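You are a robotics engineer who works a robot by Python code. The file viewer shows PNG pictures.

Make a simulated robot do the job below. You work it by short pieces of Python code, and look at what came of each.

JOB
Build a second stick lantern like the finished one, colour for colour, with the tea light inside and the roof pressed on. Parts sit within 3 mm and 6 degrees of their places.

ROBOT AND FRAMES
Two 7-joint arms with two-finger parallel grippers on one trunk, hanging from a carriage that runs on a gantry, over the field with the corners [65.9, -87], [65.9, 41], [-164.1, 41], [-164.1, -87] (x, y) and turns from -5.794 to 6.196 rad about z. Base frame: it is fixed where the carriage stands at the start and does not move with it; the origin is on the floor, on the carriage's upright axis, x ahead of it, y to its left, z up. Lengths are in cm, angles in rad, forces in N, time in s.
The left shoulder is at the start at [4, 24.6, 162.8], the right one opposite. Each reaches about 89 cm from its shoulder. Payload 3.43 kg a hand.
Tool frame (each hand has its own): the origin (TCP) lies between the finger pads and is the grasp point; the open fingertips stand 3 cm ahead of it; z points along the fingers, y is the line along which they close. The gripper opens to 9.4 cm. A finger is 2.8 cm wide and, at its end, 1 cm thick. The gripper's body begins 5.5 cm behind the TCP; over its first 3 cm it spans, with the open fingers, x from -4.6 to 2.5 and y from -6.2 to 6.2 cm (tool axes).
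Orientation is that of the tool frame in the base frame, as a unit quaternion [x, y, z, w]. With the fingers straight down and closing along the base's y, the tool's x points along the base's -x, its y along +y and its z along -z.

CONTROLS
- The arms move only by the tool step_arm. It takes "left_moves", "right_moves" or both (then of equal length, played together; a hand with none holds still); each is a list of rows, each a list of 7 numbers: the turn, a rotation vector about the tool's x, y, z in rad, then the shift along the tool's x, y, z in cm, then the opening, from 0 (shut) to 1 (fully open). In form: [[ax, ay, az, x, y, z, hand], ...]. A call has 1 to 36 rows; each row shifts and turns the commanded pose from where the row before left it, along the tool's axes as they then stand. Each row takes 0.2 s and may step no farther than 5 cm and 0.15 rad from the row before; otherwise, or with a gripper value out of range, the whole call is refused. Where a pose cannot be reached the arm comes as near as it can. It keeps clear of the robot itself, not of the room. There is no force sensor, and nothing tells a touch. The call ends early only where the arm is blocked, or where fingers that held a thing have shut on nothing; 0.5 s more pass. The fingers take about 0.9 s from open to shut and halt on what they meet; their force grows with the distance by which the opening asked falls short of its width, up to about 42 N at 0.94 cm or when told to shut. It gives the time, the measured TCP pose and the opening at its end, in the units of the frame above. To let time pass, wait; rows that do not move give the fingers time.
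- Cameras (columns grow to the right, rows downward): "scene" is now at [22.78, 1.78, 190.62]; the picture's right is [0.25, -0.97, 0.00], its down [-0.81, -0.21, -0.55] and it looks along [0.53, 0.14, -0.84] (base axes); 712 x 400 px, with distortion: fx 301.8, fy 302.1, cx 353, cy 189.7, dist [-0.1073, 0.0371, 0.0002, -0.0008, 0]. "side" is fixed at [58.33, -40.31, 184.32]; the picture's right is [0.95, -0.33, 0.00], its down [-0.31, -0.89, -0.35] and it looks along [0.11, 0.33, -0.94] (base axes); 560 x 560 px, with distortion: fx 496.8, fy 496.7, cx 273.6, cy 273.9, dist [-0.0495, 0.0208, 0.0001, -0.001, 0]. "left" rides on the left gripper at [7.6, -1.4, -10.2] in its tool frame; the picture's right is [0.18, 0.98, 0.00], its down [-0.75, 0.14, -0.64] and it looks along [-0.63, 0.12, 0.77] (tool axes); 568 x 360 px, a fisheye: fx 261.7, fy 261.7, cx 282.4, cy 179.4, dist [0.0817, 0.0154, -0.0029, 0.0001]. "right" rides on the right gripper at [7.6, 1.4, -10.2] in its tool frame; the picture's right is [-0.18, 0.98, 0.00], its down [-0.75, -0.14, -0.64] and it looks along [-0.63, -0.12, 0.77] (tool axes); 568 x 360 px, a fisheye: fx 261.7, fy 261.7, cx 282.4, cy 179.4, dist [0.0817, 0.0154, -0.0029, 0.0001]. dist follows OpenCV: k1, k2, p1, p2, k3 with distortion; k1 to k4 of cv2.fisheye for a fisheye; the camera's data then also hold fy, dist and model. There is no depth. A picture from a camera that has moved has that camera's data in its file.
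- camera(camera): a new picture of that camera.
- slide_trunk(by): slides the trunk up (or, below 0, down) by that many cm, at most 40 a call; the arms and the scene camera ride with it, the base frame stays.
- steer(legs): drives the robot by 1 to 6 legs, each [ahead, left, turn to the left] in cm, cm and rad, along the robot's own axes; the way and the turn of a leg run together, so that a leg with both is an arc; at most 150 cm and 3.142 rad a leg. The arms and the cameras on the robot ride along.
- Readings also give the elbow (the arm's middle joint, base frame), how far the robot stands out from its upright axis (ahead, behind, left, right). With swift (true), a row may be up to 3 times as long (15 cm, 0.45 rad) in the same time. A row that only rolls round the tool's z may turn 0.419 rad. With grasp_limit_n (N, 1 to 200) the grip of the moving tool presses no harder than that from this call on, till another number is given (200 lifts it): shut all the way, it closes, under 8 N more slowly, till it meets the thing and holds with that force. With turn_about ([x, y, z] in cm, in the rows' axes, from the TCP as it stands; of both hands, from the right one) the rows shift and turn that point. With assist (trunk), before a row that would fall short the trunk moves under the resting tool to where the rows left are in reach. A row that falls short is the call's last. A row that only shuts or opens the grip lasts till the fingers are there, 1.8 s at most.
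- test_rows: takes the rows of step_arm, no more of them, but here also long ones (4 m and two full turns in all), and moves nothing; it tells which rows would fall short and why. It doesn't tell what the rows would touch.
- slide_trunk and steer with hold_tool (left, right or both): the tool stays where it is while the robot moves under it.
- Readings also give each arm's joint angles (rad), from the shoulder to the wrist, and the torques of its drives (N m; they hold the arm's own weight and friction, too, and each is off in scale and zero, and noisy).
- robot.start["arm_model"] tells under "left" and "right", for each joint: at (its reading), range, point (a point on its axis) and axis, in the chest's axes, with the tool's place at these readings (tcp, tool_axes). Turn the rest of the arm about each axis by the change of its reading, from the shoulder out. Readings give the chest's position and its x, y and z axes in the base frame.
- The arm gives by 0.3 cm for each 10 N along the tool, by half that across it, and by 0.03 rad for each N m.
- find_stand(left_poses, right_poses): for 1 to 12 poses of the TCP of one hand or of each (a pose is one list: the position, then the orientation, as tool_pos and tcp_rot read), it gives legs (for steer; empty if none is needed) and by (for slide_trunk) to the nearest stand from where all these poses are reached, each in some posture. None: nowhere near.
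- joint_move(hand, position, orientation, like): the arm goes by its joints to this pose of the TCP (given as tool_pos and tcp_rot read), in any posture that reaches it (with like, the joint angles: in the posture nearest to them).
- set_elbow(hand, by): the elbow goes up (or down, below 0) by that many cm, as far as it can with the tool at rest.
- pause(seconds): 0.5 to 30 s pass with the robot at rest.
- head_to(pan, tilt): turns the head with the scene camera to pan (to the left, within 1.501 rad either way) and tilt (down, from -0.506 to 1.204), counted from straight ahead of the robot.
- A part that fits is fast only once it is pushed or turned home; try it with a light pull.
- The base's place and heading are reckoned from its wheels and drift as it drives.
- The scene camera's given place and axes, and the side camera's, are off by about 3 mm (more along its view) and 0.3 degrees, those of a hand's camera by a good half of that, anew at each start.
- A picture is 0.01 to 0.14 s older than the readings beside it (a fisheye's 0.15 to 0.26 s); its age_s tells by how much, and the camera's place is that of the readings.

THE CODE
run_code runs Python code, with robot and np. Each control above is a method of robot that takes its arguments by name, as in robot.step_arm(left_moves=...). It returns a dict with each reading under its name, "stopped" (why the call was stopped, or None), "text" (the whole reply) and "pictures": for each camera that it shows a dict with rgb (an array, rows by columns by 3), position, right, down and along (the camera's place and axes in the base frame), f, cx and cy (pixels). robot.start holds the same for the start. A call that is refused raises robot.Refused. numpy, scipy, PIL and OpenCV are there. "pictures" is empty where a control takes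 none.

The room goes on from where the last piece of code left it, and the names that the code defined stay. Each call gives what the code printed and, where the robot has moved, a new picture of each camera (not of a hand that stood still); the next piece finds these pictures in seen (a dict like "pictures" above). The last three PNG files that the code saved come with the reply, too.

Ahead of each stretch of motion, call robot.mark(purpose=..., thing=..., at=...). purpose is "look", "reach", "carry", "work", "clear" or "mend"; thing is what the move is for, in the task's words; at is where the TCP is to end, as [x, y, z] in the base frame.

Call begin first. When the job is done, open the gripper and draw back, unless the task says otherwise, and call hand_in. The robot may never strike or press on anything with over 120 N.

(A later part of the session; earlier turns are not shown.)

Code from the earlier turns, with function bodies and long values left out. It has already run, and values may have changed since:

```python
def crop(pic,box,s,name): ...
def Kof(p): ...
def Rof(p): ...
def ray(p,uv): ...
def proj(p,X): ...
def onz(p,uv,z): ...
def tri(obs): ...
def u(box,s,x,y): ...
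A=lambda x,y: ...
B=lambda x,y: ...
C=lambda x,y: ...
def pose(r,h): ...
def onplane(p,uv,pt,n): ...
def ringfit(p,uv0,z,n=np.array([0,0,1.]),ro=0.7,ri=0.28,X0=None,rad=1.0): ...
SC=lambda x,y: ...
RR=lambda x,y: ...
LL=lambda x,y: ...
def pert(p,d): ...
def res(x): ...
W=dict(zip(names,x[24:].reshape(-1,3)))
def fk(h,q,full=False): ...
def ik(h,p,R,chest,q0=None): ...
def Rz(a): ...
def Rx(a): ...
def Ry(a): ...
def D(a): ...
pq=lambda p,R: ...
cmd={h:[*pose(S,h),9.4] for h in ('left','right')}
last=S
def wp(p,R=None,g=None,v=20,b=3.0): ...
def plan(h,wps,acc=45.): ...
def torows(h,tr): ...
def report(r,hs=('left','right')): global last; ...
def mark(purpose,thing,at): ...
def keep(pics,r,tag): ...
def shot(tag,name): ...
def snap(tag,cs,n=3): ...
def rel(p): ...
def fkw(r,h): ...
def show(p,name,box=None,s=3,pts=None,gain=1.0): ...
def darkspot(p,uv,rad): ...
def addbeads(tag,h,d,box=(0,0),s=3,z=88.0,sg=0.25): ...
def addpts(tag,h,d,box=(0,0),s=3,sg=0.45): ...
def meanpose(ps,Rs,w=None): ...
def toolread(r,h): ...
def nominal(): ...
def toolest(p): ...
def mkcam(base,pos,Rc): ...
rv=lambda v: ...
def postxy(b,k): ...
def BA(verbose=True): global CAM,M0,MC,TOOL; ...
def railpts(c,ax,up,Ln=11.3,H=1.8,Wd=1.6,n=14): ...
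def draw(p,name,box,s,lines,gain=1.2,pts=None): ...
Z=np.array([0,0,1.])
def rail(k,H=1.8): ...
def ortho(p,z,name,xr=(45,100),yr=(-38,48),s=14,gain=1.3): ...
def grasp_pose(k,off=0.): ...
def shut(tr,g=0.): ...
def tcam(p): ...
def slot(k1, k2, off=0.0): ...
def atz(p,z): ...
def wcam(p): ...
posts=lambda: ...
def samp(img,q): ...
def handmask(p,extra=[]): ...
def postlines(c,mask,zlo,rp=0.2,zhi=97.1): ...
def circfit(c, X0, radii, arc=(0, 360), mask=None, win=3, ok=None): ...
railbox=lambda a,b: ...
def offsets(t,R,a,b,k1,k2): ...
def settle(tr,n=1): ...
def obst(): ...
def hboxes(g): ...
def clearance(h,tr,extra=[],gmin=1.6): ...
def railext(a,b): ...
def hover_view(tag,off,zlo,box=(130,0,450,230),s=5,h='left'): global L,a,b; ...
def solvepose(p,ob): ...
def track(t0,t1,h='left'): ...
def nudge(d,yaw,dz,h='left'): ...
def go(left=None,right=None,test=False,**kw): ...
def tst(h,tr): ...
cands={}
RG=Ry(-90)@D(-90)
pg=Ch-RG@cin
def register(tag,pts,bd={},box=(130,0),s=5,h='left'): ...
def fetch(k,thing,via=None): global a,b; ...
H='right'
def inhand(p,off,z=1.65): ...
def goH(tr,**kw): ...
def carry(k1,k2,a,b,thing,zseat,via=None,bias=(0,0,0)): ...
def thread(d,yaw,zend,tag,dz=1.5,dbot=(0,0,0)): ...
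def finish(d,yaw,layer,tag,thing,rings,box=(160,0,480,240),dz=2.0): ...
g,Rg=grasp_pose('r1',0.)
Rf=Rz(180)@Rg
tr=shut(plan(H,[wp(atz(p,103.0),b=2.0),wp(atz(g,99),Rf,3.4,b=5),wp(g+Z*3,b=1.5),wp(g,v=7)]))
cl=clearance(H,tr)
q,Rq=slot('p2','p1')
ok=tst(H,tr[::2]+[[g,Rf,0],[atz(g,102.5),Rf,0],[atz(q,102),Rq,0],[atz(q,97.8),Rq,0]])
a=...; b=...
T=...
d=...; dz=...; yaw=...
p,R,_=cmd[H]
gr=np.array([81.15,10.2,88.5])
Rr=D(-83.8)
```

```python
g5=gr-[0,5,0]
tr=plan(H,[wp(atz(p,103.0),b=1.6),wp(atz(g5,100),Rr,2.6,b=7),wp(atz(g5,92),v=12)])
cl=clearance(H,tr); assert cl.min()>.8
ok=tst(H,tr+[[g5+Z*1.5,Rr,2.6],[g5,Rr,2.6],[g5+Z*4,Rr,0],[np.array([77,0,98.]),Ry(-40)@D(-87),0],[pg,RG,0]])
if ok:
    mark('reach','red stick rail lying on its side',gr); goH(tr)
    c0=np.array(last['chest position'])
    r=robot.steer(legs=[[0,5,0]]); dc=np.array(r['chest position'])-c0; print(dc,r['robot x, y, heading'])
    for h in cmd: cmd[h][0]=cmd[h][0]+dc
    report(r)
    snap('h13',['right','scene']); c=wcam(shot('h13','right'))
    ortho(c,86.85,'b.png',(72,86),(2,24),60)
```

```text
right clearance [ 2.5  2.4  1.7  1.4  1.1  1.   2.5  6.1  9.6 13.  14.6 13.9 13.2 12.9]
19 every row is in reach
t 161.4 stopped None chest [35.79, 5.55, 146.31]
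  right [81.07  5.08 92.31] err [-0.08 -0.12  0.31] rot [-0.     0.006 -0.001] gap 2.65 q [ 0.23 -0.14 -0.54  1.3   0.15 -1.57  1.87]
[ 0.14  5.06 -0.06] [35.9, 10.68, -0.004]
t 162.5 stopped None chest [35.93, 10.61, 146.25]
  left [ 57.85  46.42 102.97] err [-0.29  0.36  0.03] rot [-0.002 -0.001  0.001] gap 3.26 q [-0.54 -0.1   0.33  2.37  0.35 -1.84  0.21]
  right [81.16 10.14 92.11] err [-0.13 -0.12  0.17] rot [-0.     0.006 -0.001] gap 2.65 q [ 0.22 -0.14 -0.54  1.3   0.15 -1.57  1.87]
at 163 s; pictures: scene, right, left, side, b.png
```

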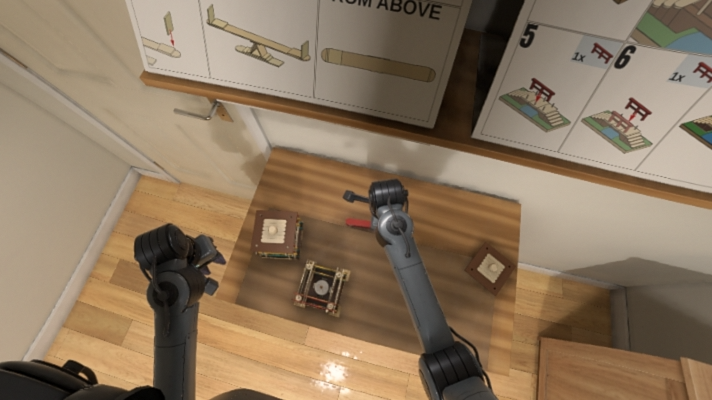

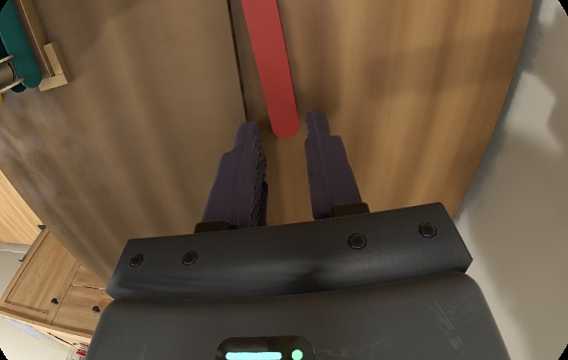

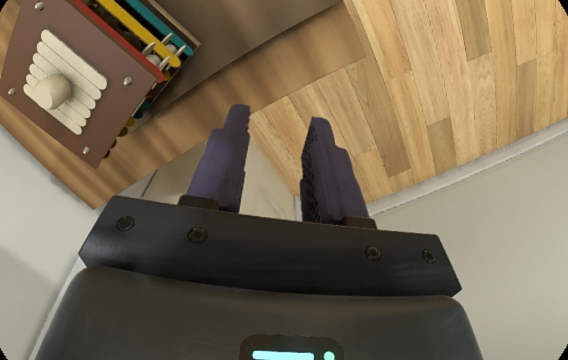

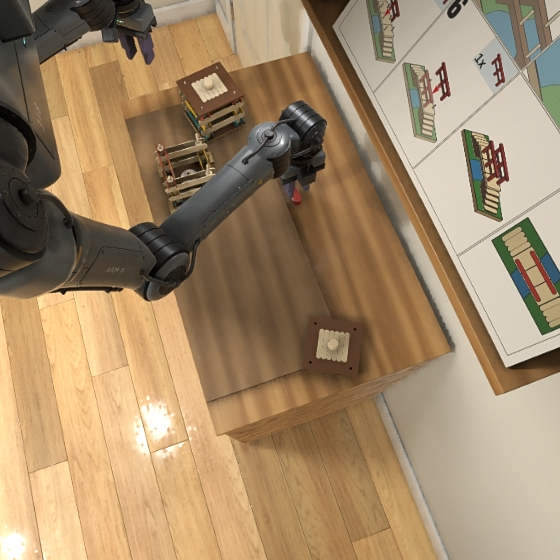

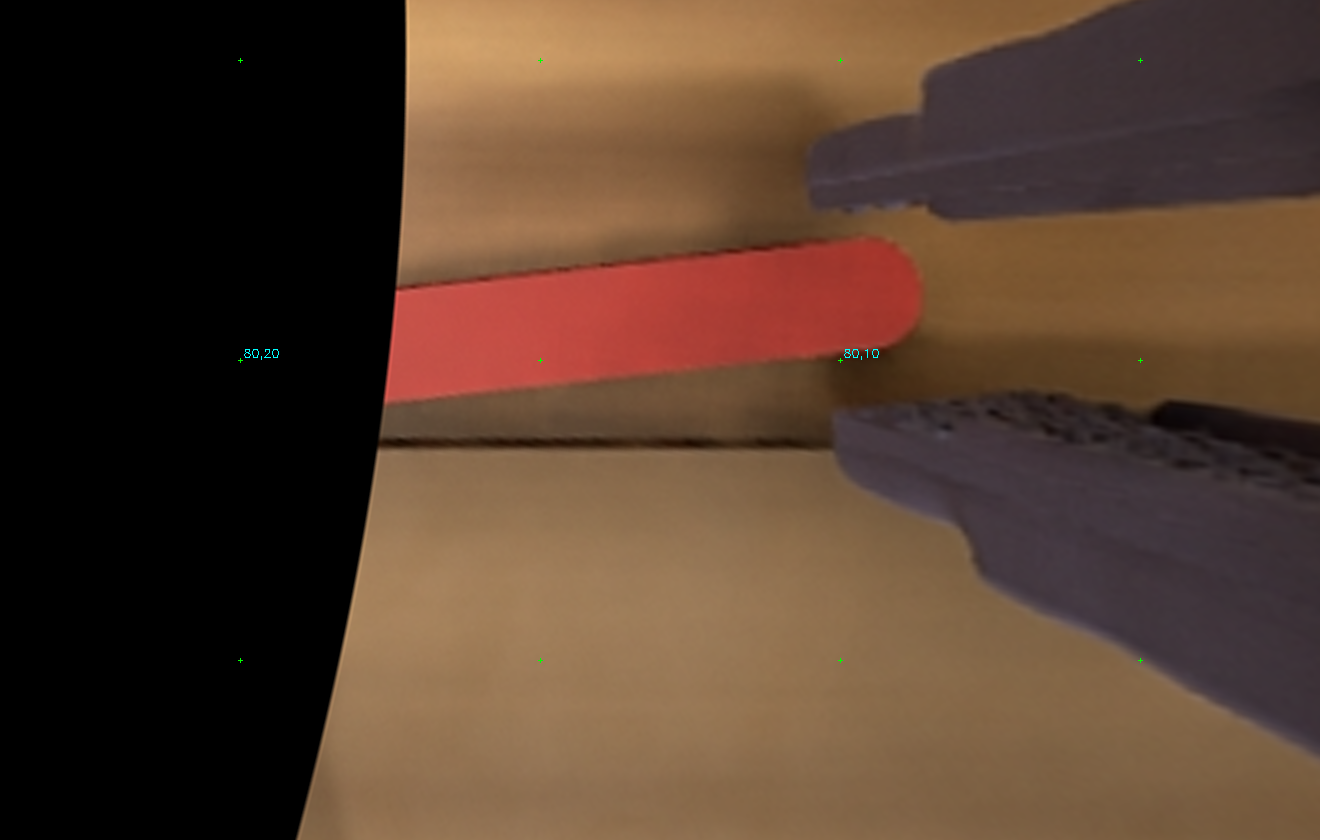

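```python
for h in cmd: cmd[h][0]=cmd[h][0]+([-.08,0,0] if h=='right' else [-.15,.15,0])
p,R,_=cmd[H]; g=atz(p+[0,.05,0],88.45); mark('reach','red stick rail lying on its side',g)
r=goH(plan(H,[wp(g+Z*2.0,R,2.45,v=4,b=.5),wp(g,v=3)]))
assert abs(pose(r,'right')[0][2]-g[2])<.35
r=goH([[g,R,0]],grasp_limit_n=15)
snap('g13',['right']); c=tcam(shot('g13','right'))
draw(c,'a.png',(180,0,400,220),5,railpts(np.array([3.77,0,2.55]),np.array([1.,0,0]),np.array([0,1.,0]),Ln=11.4,H=1.85,Wd=1.7))
```

```text
t 164.2 stopped None chest [35.93, 10.6, 146.25]
  right [81.13 10.12 88.64] err [-0.08 -0.19  0.19] rot [-0.     0.006 -0.001] gap 2.33 q [ 0.24 -0.16 -0.52  1.18  0.15 -1.46  1.86]
t 165.5 stopped None chest [35.93, 10.6, 146.25]
  right [81.13 10.12 88.64] err [-0.08 -0.19  0.19] rot [-0.     0.006 -0.001] gap 1.75 q [ 0.24 -0.16 -0.52  1.18  0.15 -1.46  1.86]
at 166 s; pictures: scene, right, side, a.png
```

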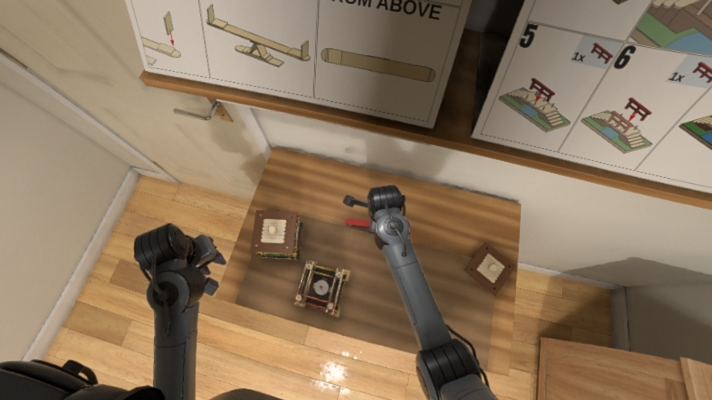

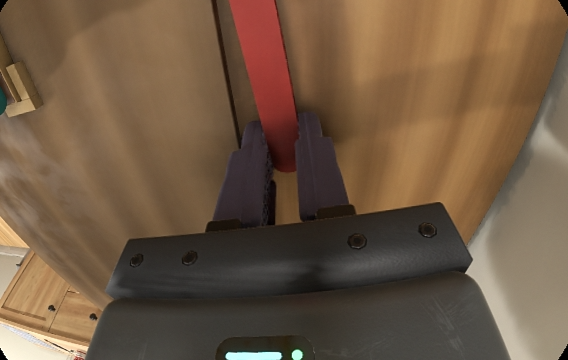

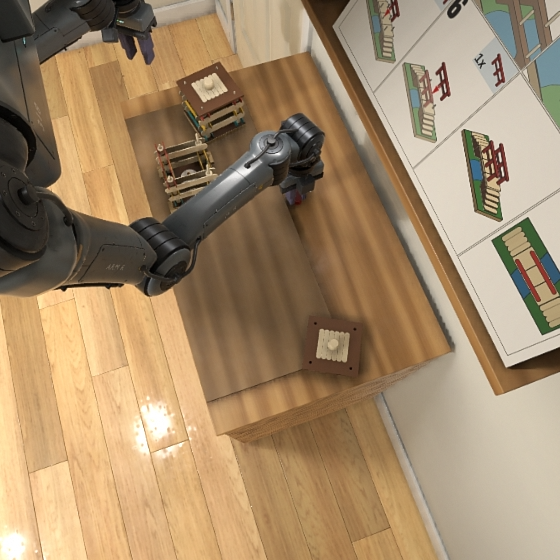

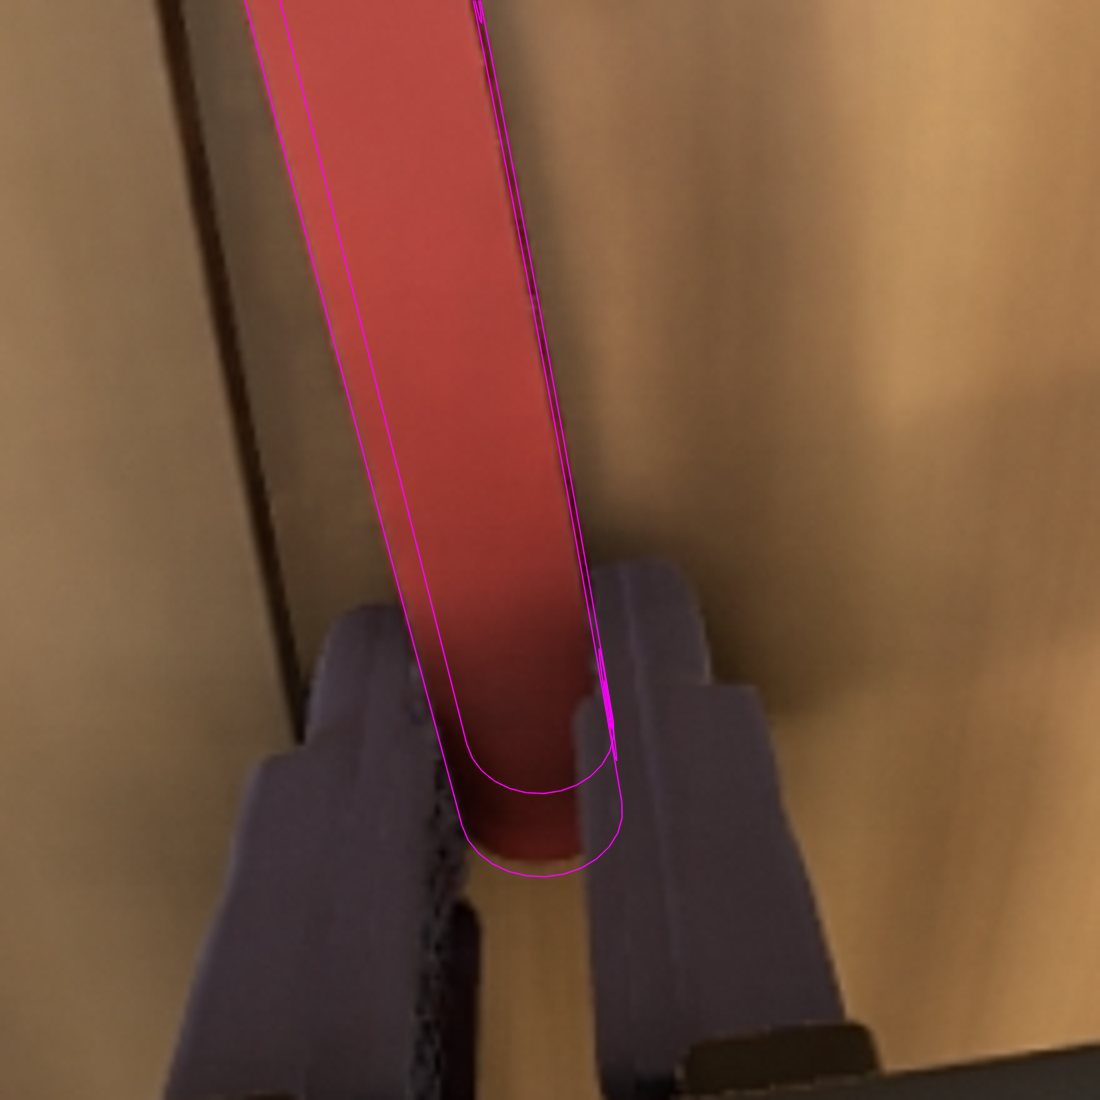

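```python
Ch=np.array([74,5.,98.]); cin=np.array([3.9,0,2.68]); pg=Ch-RG@cin; p=cmd['right'][0]
tr=settle(plan('right',[wp(p+Z*4,v=12,b=2),wp([77.5,4.5,98],Ry(-40)@D(-87),b=4),wp(pg,RG)]),2)
cl=clearance('right',tr,[((-2,9.7),(-1,1),(1.8,3.6)),((-6,6),(-6,6),(-25,-13))]); assert cl.min()>2.5
hl=Ch+[0,0,5.4]
tl=[cmd['left']]*5+settle(plan('left',[wp([59,34,103.5],D(62),b=4),wp([66,16,103.6],D(80),b=6),wp(hl,D(90),3.4)]),3)
cl=clearance('left',tl); assert cl.min()>1.5
mark('carry','red stick rail, turned upright for the other hand',pg)
r=go(tl,tr); snap('h14',['left','right'])
tg,Rg=toolest(shot('h14','right')); Cw=tg+Rg@cin; print(Cw,Rg,toolest(shot('h14','left'))[0])
ls=railpts(Cw,Rg[:,0],Rg[:,1],Ln=11.4,H=1.85,Wd=1.55)
draw(wcam(shot('h14','left')),'a.png',(180,0,420,220),5,ls)
draw(wcam(shot('h14','right')),'b.png',(180,0,400,220),5,ls)
print(circfit(wcam(shot('h14','left')),Cw+[0,4,.8],[(.29,1),(.63,-1)],win=4))
```

```text
right clearance [11.1 11.3 11.8 10.6  9.2  7.9  6.7  5.6  4.7  4.2  4.1  4.2  4.7  5.1  5.5  5.7  5.8]
left clearance [ 5.5  5.5  5.5  5.5  5.4  4.8  3.6  3.2  3.3  3.5  2.7  2.6  2.7  2.6  2.6  3.   5.9  9.2 11.6 12.7 12.9 12.9]
t 170.0 stopped None chest [35.94, 10.59, 146.23]
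  left [ 73.85   4.85 103.49] err [-0.15 -0.15  0.09] rot [-0.001 -0.001 -0.003] gap 3.26 q [ 0.19 -0.11 -0.78  1.68  0.17 -1.9   2.2 ]
  right [71.17  0.87 98.36] err [-0.15 -0.23  0.36] rot [0.001 0.005 0.003] gap 1.75 q [ 0.04  0.36 -1.48  1.47  1.46 -0.03  2.04]
[73.864  4.698 98.3  ] [[-0.003  0.005  1.   ]
 [ 1.    -0.001  0.003]
 [ 0.001  1.    -0.005]] [ 73.92    4.871 103.488]
(array([74.083,  8.662, 99.1  ]), array([0.291, 0.623]), 80)
at 170 s; pictures: scene, right, left, side, a.png, b.png
```

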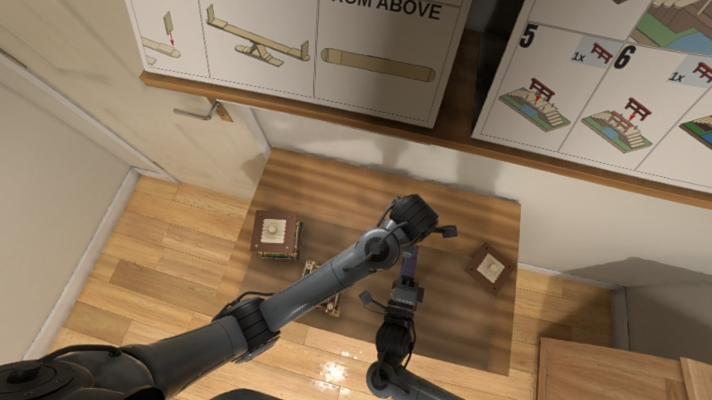

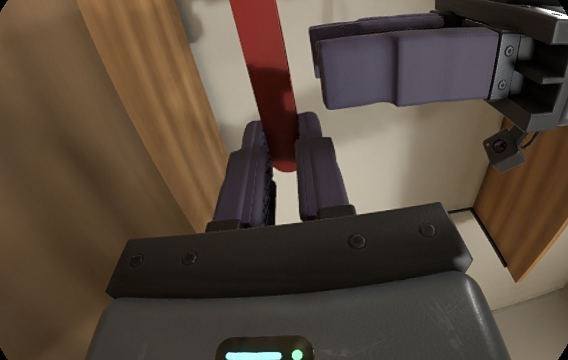

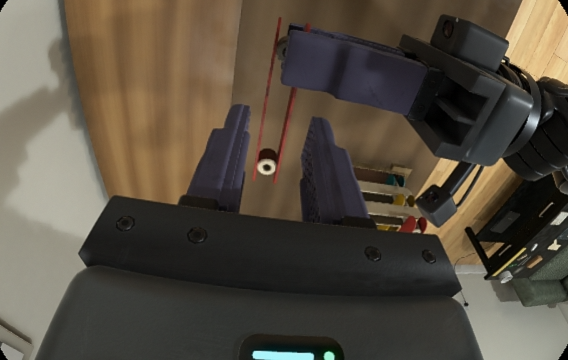

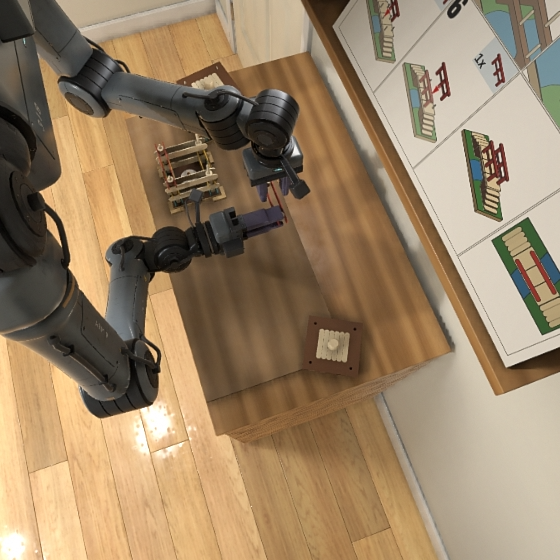

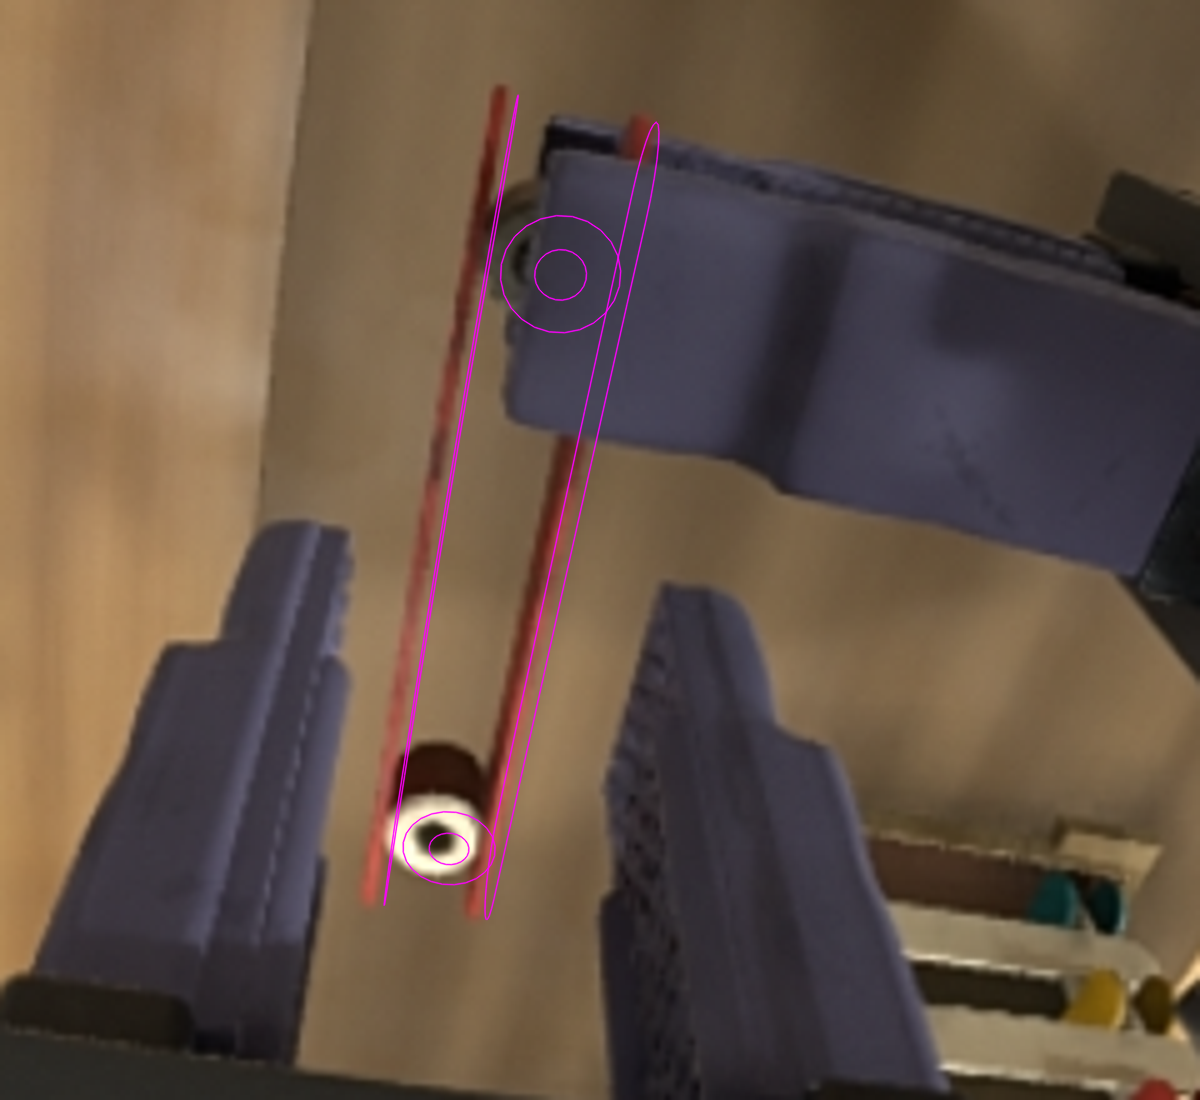

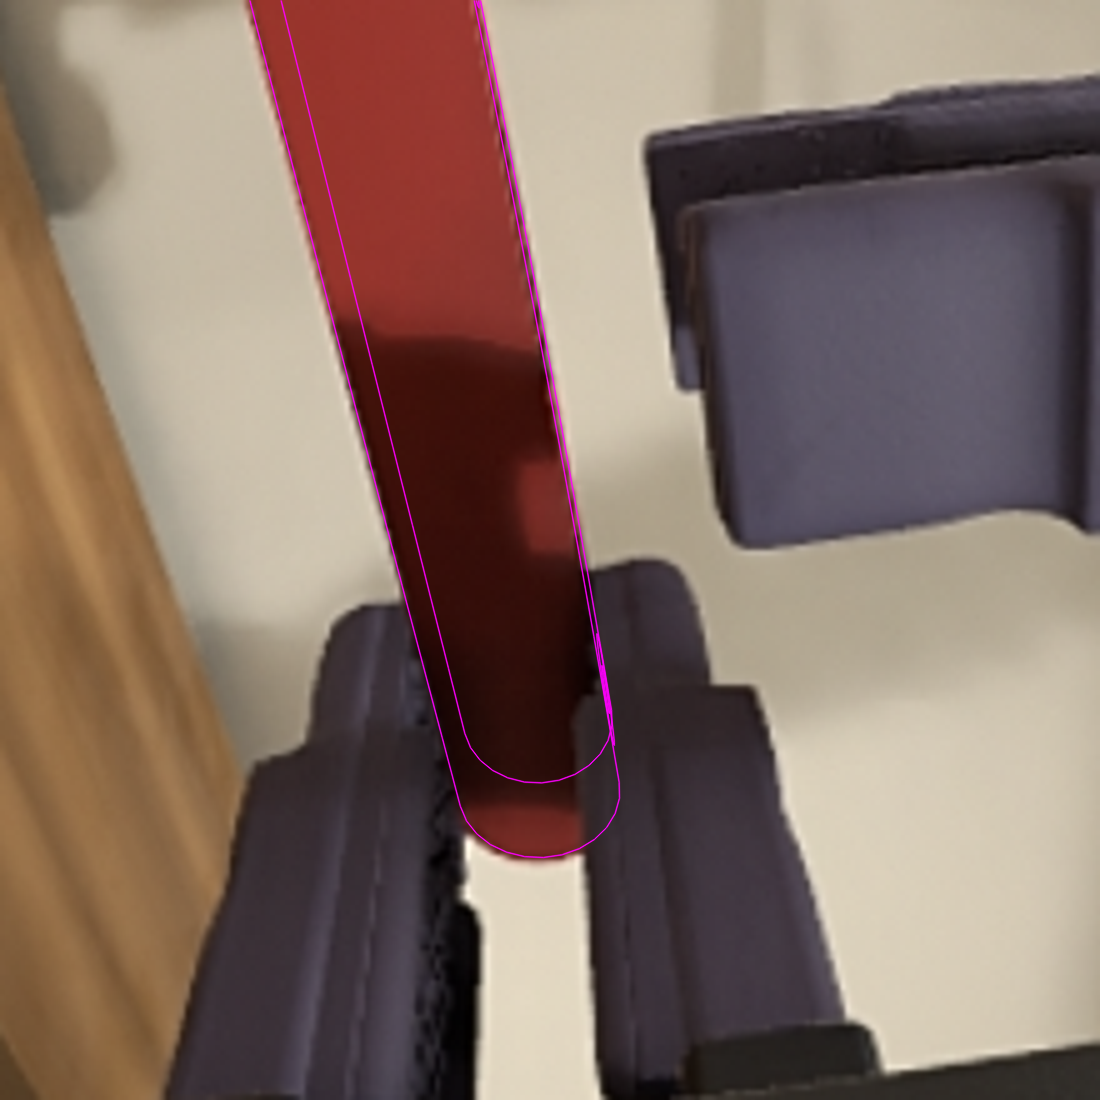

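```python
H='left'
g=np.array([74.12,4.82,100.65]); mark('reach','red stick rail held by the right hand',g)
r=go(settle(plan('left',[wp(g,D(90.2),3.0,v=5)]),2))
snap('k14',['left'],2); c=tcam(shot('k14','left')); X,rr_,n=circfit(c,[-3.9,0,1.55],[(.29,1),(.63,-1)],win=4); print(X,rr_,n)
assert abs(X[1])<.18
r=go([[*cmd['left'][:2],0]],grasp_limit_n=15); assert 1.4<r['left_finger_gap']<1.85
mark('clear','red stick rail',[76,-24,96])
r=go(None,settle([[*cmd['right'][:2],3.4]],1))
```

```text
t 171.3 stopped None chest [35.93, 10.6, 146.23]
  left [ 73.95   4.97 100.73] err [-0.17  0.15  0.08] rot [-0.001  0.001 -0.006] gap 2.97 q [ 0.17 -0.11 -0.77  1.62  0.17 -1.82  2.18]
[-3.675 -0.08   1.55 ] [0.295 0.621] 83
t 173.1 stopped None chest [35.93, 10.6, 146.23]
  left [ 73.96   4.99 100.73] err [-0.16  0.17  0.08] rot [-0.001 -0.001  0.002] gap 1.66 q [ 0.17 -0.11 -0.77  1.62  0.18 -1.82  2.19]
t 174.1 stopped None chest [35.93, 10.6, 146.23]
  right [71.16  0.87 98.35] err [-0.16 -0.23  0.35] rot [0.001 0.005 0.003] gap 3.37 q [ 0.04  0.36 -1.48  1.47  1.46 -0.03  2.04]
at 174 s; pictures: scene, right, left, side
```

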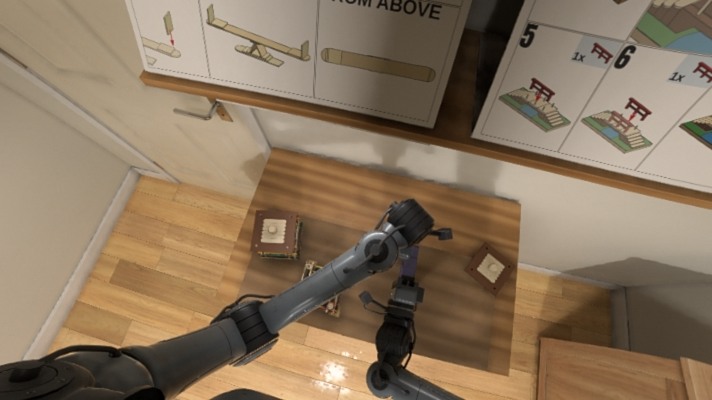

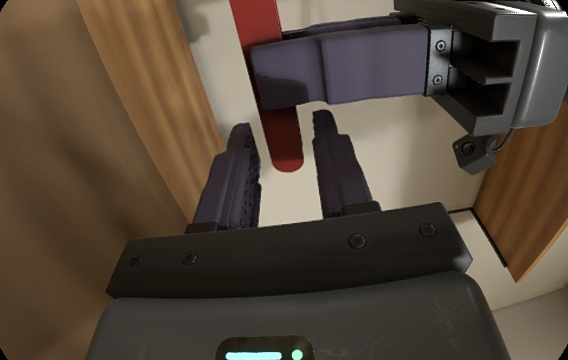

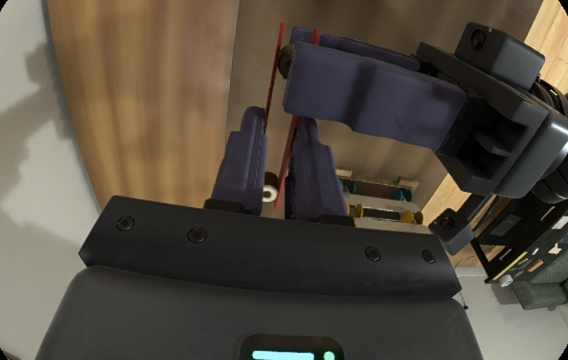

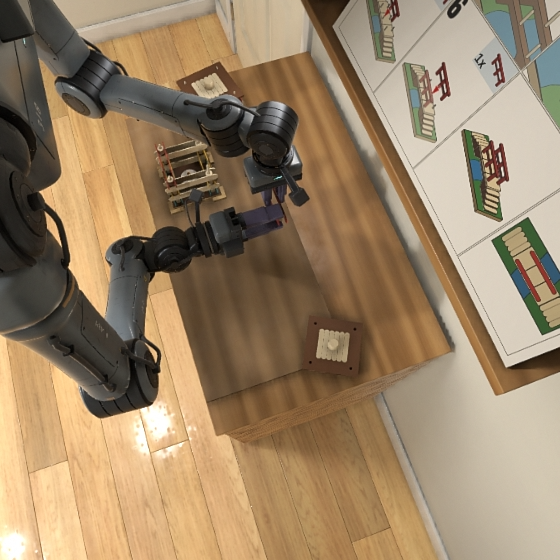

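```python
a=np.array([4.33,0,1.55]); b=a-[8,0,0]
q,R=slot('p4','p3',4-a[0]); q=atz(q,101.85)+[.12,0,0]; p=cmd['left'][0]
tl=settle(plan('left',[wp(p+[0,4,0],b=2),wp([70,15,102.8],b=3),wp(q,R)]),3)
cl=clearance('left',tl,railext(a,b)); assert cl.min()>.45
rc=np.mean([W[k] for k in('h1','h2','h3','h4')],0); print(rc,W['knob'])
p2=cmd['right'][0]
for nm,w in dict(a=[wp(p2+[0,-6,0],b=2),wp(atz(rc,96),D(-28),4.2)],
                 b=[wp(p2+[0,-6,0],b=2),wp([77,-15,98],Ry(-45)@D(-55),3.8,b=3),wp(atz(rc,96),D(-28),4.2)]).items():
    cands[nm]=settle(plan('right',w),2); go(tl,cands[nm]+[[atz(rc,90),D(-28),4]],test=True)
```

```text
left clearance [10.6  9.4  7.6  5.2  3.   1.4  0.6  0.5  0.5  0.5  0.5]
[ 76.417 -24.279  86.85 ] [ 76.299 -24.268  88.587]
20 every row is in reach
21 every row is in reach
at 174 s; pictures: scene, side
```

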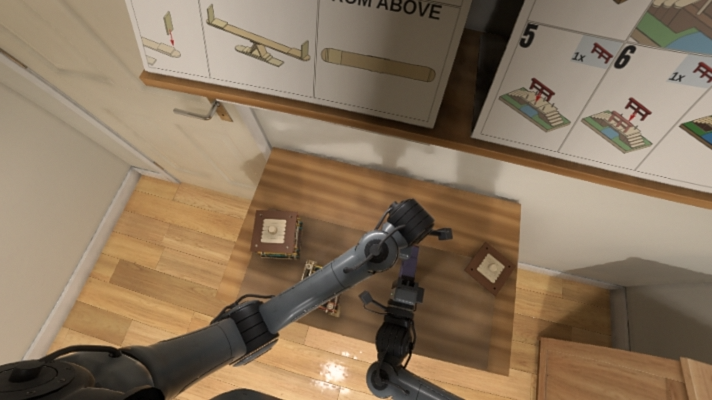

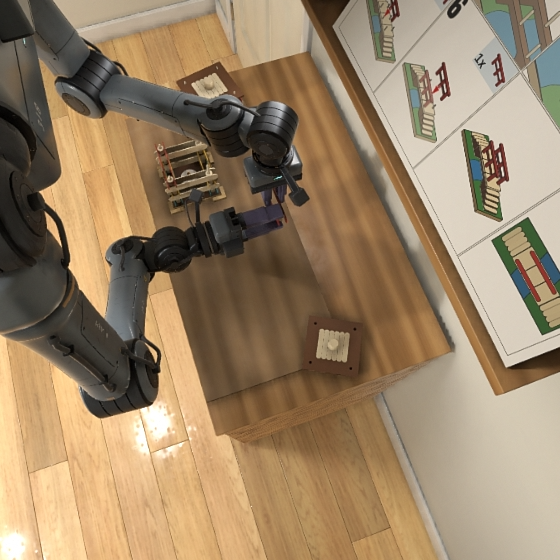

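```python
tr=cands['a']; print(min((t[0]+t[1]@[9,1.4,-10])[2] for t in tr))
mark('carry','second red stick rail',atz(q,98.1))
r=go(tl,tr)
hover_view('h15',4-a[0],96.9); offsets(*toolest(shot('h15','left')),a,b,'p4','p3')
snap('h15',['right']); c=wcam(shot('h15','right')); show(c,'b.png',(160,0,420,230),5,{k:proj(c,W[k]) for k in('h1','h2','h3','h4','knob')},1.2)
```

```text
99.4
t 178.1 stopped None chest [35.94, 10.62, 146.27]
  left [ 63.89  21.51 101.99] err [-0.2    0.269  0.14 ] rot [-0.004 -0.004 -0.003] gap 1.66 q [-0.25  0.22 -0.57  2.2   0.17 -1.87  2.02]
  right [ 76.33 -24.49  96.3 ] err [-0.087 -0.211  0.3  ] rot [-0.005  0.005 -0.   ] gap 4.28 q [ 0.7   0.98 -1.12  1.63 -1.28 -0.46  2.53]
in hand [ 4.319 -0.029  1.565] [-3.681 -0.061  1.565] radii [0.287 0.615] [0.284 0.634]
{'p1top': [1467.0, 405.0], 'p2top': [1227.0, 910.0], 'p3top': [694.0, 831.0], 'p4top': [809.0, 239.0], 'c1': [1312.0, 165.0], 'c2': [1131.0, 660.0], 'c3': [646.0, 573.0], 'c4': [723.0, 23.0], 'kxm': [1077.0, 406.0], 'kym': [992.0, 264.0], 'kyp': [931.0, 492.0], 'kxp': [840.0, 357.0]}
p4 tip - hole [ 0.031 -0.255 -0.783]
p3 tip - hole [-0.02  -0.252 -0.749]
shift [ 0.004 -0.254  0.   ] yaw 0.0063728093411695025
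at 178 s; pictures: scene, right, left, side, a.png, b.png
```

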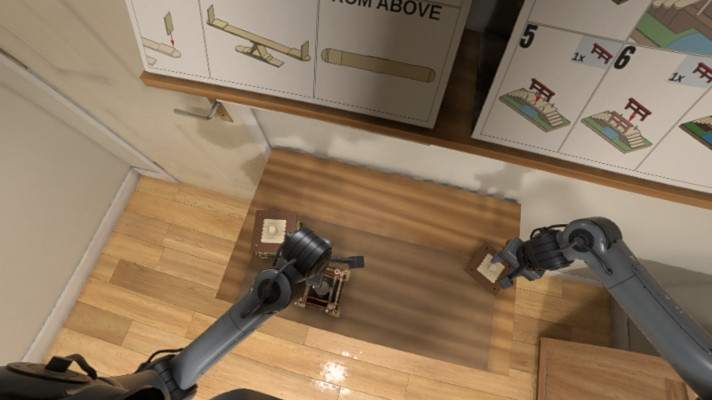

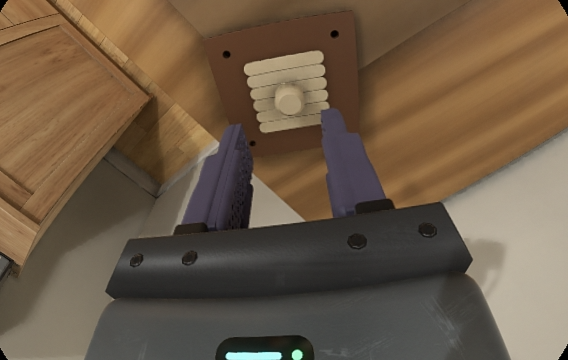

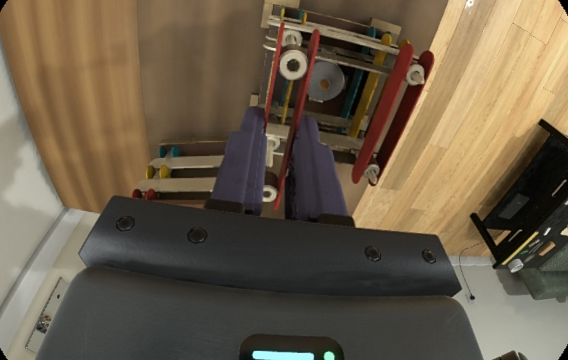

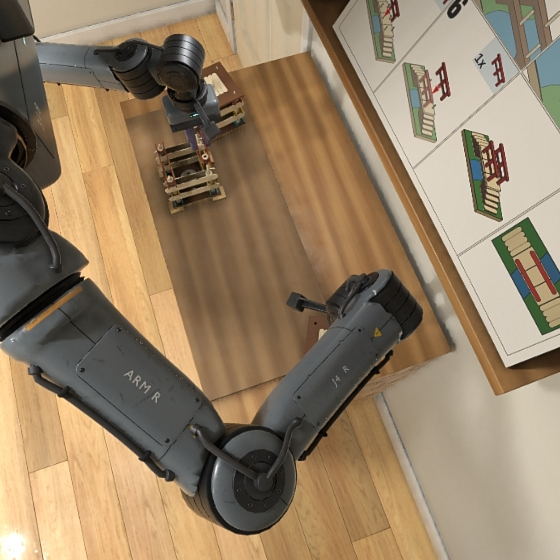

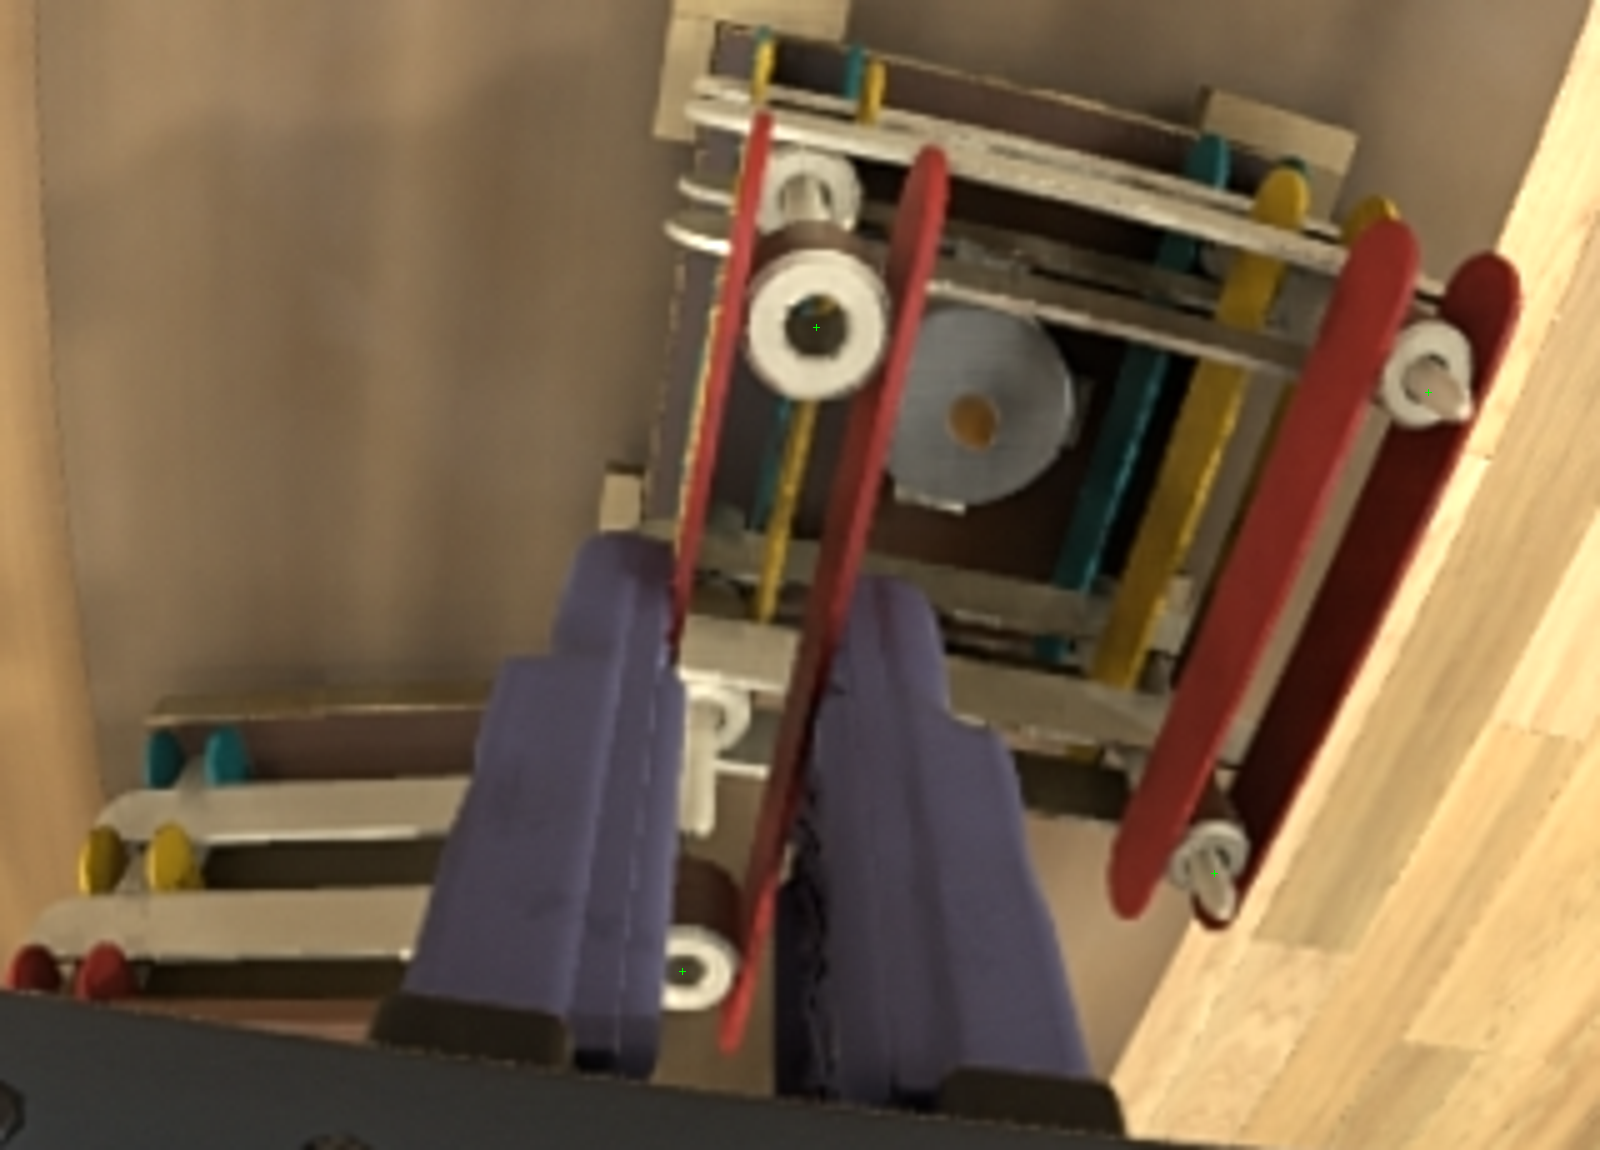

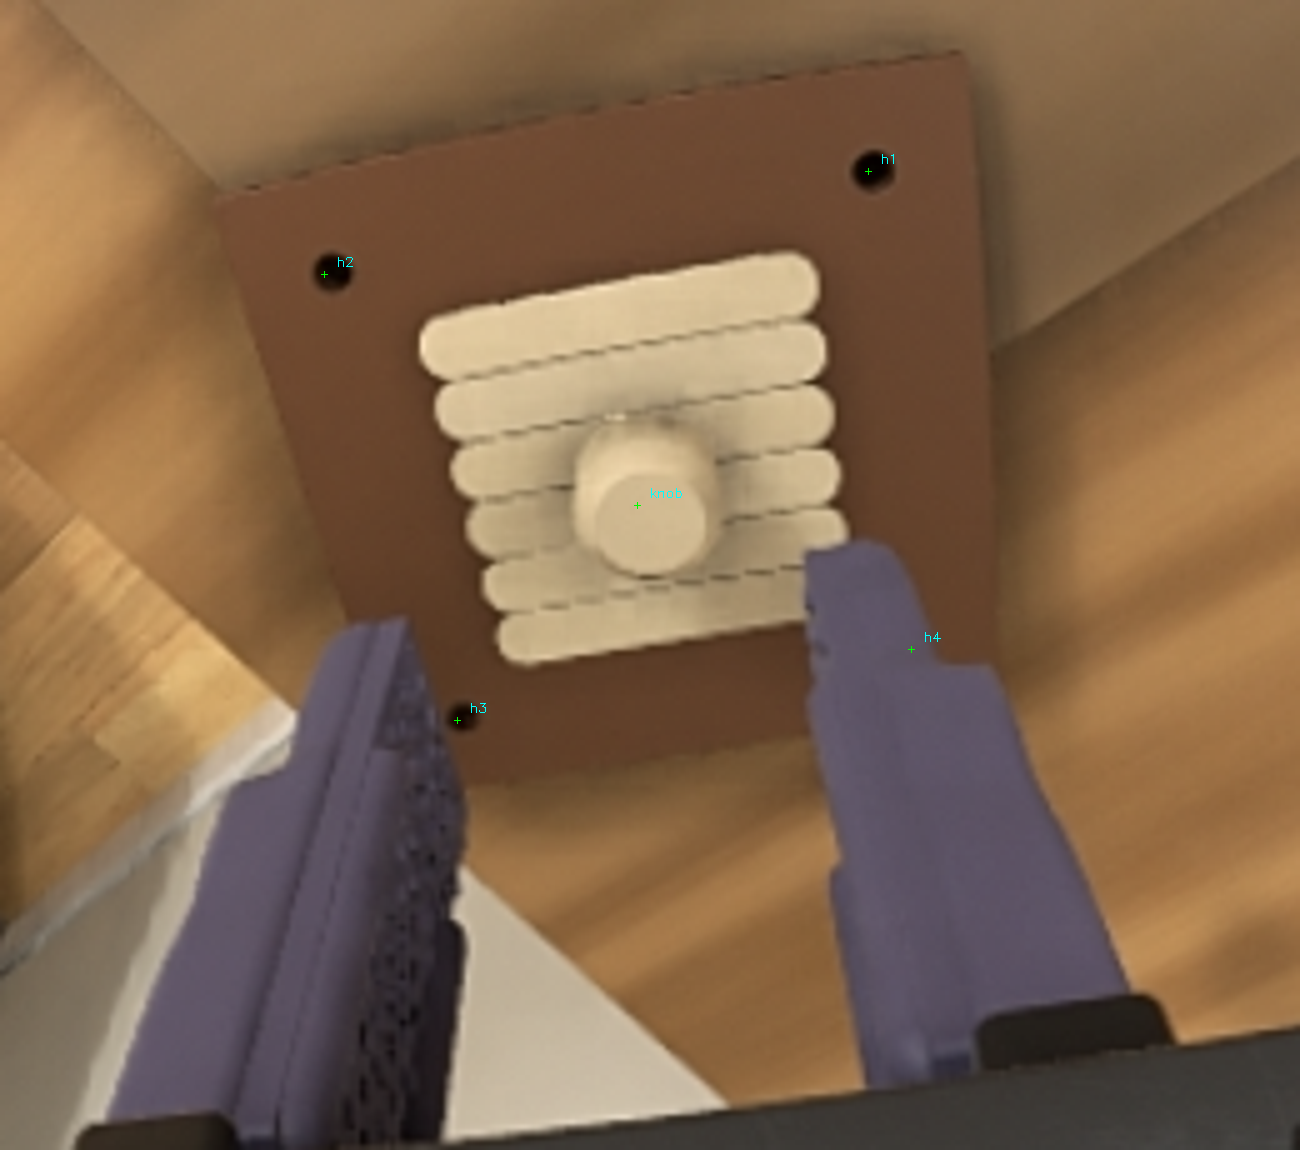

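```python
print(last['right_elbow']); L=[]
T=register('h15',dict(p1top=(1463,410),p2top=(1224,915),c4=(720,28),kyp=(929,499),kxm=(1076,411),p4line=(805,212),p3line=(698,805)))
d,yaw=offsets(*T,a,b,'p4','p3')
r=nudge(d*.85,yaw*.5,.55); snap('k15',['left']); d,yaw=offsets(*track('h15','k15'),a,b,'p4','p3')
if np.linalg.norm(d)<.13: finish(d*.7,0,5,'15','second red stick rail',dict(p1=5,p2=5,p3=5,p4=5),box=(200,0,520,240),dz=1.3)
```

```text
[54.33, -40.82, 131.0]
pose corr [-0.002  0.001  0.     0.007 -0.076  0.008] res [ 0.3  0.5  0.6 -0.5  0.7  0.3  0.3 -1.  -0.5  0.  -0.9 -1. ]
p4 tip - hole [ 0.025 -0.172 -0.801]
p3 tip - hole [-0.023 -0.169 -0.749]
shift [-0.001 -0.171  0.   ] yaw 0.006005236920938096
t 179.0 stopped None chest [35.93, 10.6, 146.27]
  left [ 64.02  21.32 101.4 ] err [-0.069  0.225  0.1  ] rot [-0.006 -0.003 -0.006] gap 1.66 q [-0.25  0.22 -0.57  2.18  0.17 -1.85  2.01]
pose corr [-0.    -0.     0.001  0.008  0.044 -0.009] res [-0.6  0.3  0.8  0.2  0.1 -0.1 -0.2 -0.7]
p4 tip - hole [-0.077 -0.1   -0.156]
p3 tip - hole [-0.124 -0.098 -0.112]
shift [-0.102 -0.099  0.   ] yaw 0.005931828198343825
at 179 s; pictures: scene, left, side
```

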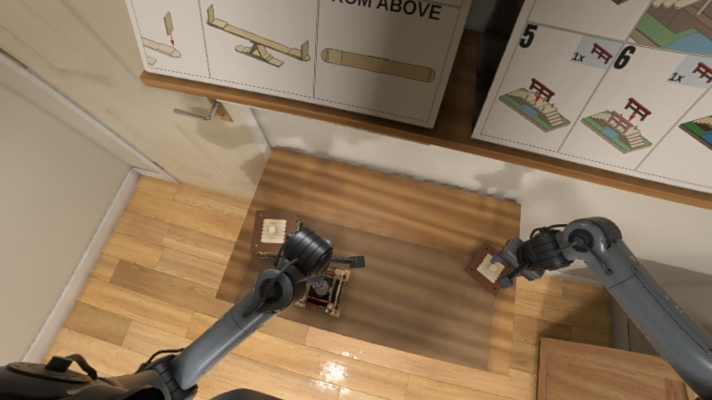

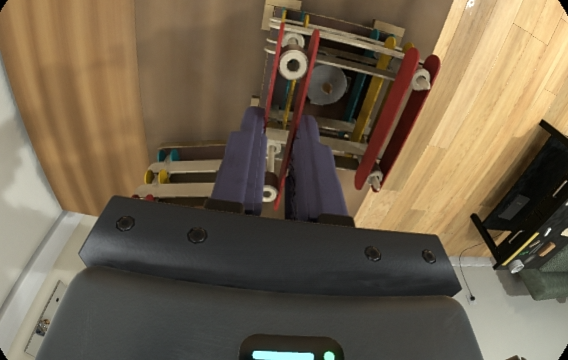

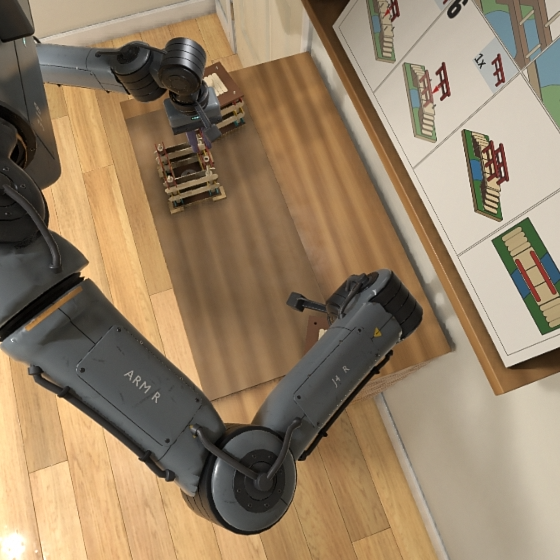

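```python
finish(d*.8,0.004,5,'15','second red stick rail',dict(p1=5,p2=5,p3=5,p4=5),box=(200,0,520,240),dz=1.3)
```

```text
t 180.5 stopped None chest [35.94, 10.6, 146.27]
  left [63.93 21.14 99.98] err [-0.077  0.124 -0.02 ] rot [-0.004 -0.004  0.002] gap 1.66 q [-0.26  0.22 -0.58  2.15  0.18 -1.81  2.02]
in hand [ 4.326 -0.022  1.542] [-3.674 -0.079  1.542] radii [0.293 0.615] [0.291 0.641]
shift px [np.float64(0.21331022740244673), np.float64(0.3204108569795573)] ez -0.01999999999999602 [4.06, -2.71, 0.0, 7.01, -0.01, -0.09, 0.03]
t 181.6 stopped None chest [35.93, 10.6, 146.27]
  left [63.94 21.15 98.12] err [-0.067  0.134  0.055] rot [-0.004 -0.004  0.005] gap 1.66 q [-0.27  0.22 -0.57  2.1   0.18 -1.76  2.01]
t 182.6 stopped None chest [35.93, 10.6, 146.27]
  left [63.94 21.15 98.13] err [-0.067  0.134  0.065] rot [-0.004 -0.004  0.005] gap 2.64 q [-0.27  0.22 -0.57  2.1   0.18 -1.76  2.01]
at 183 s; pictures: scene, left, side, b.png
```

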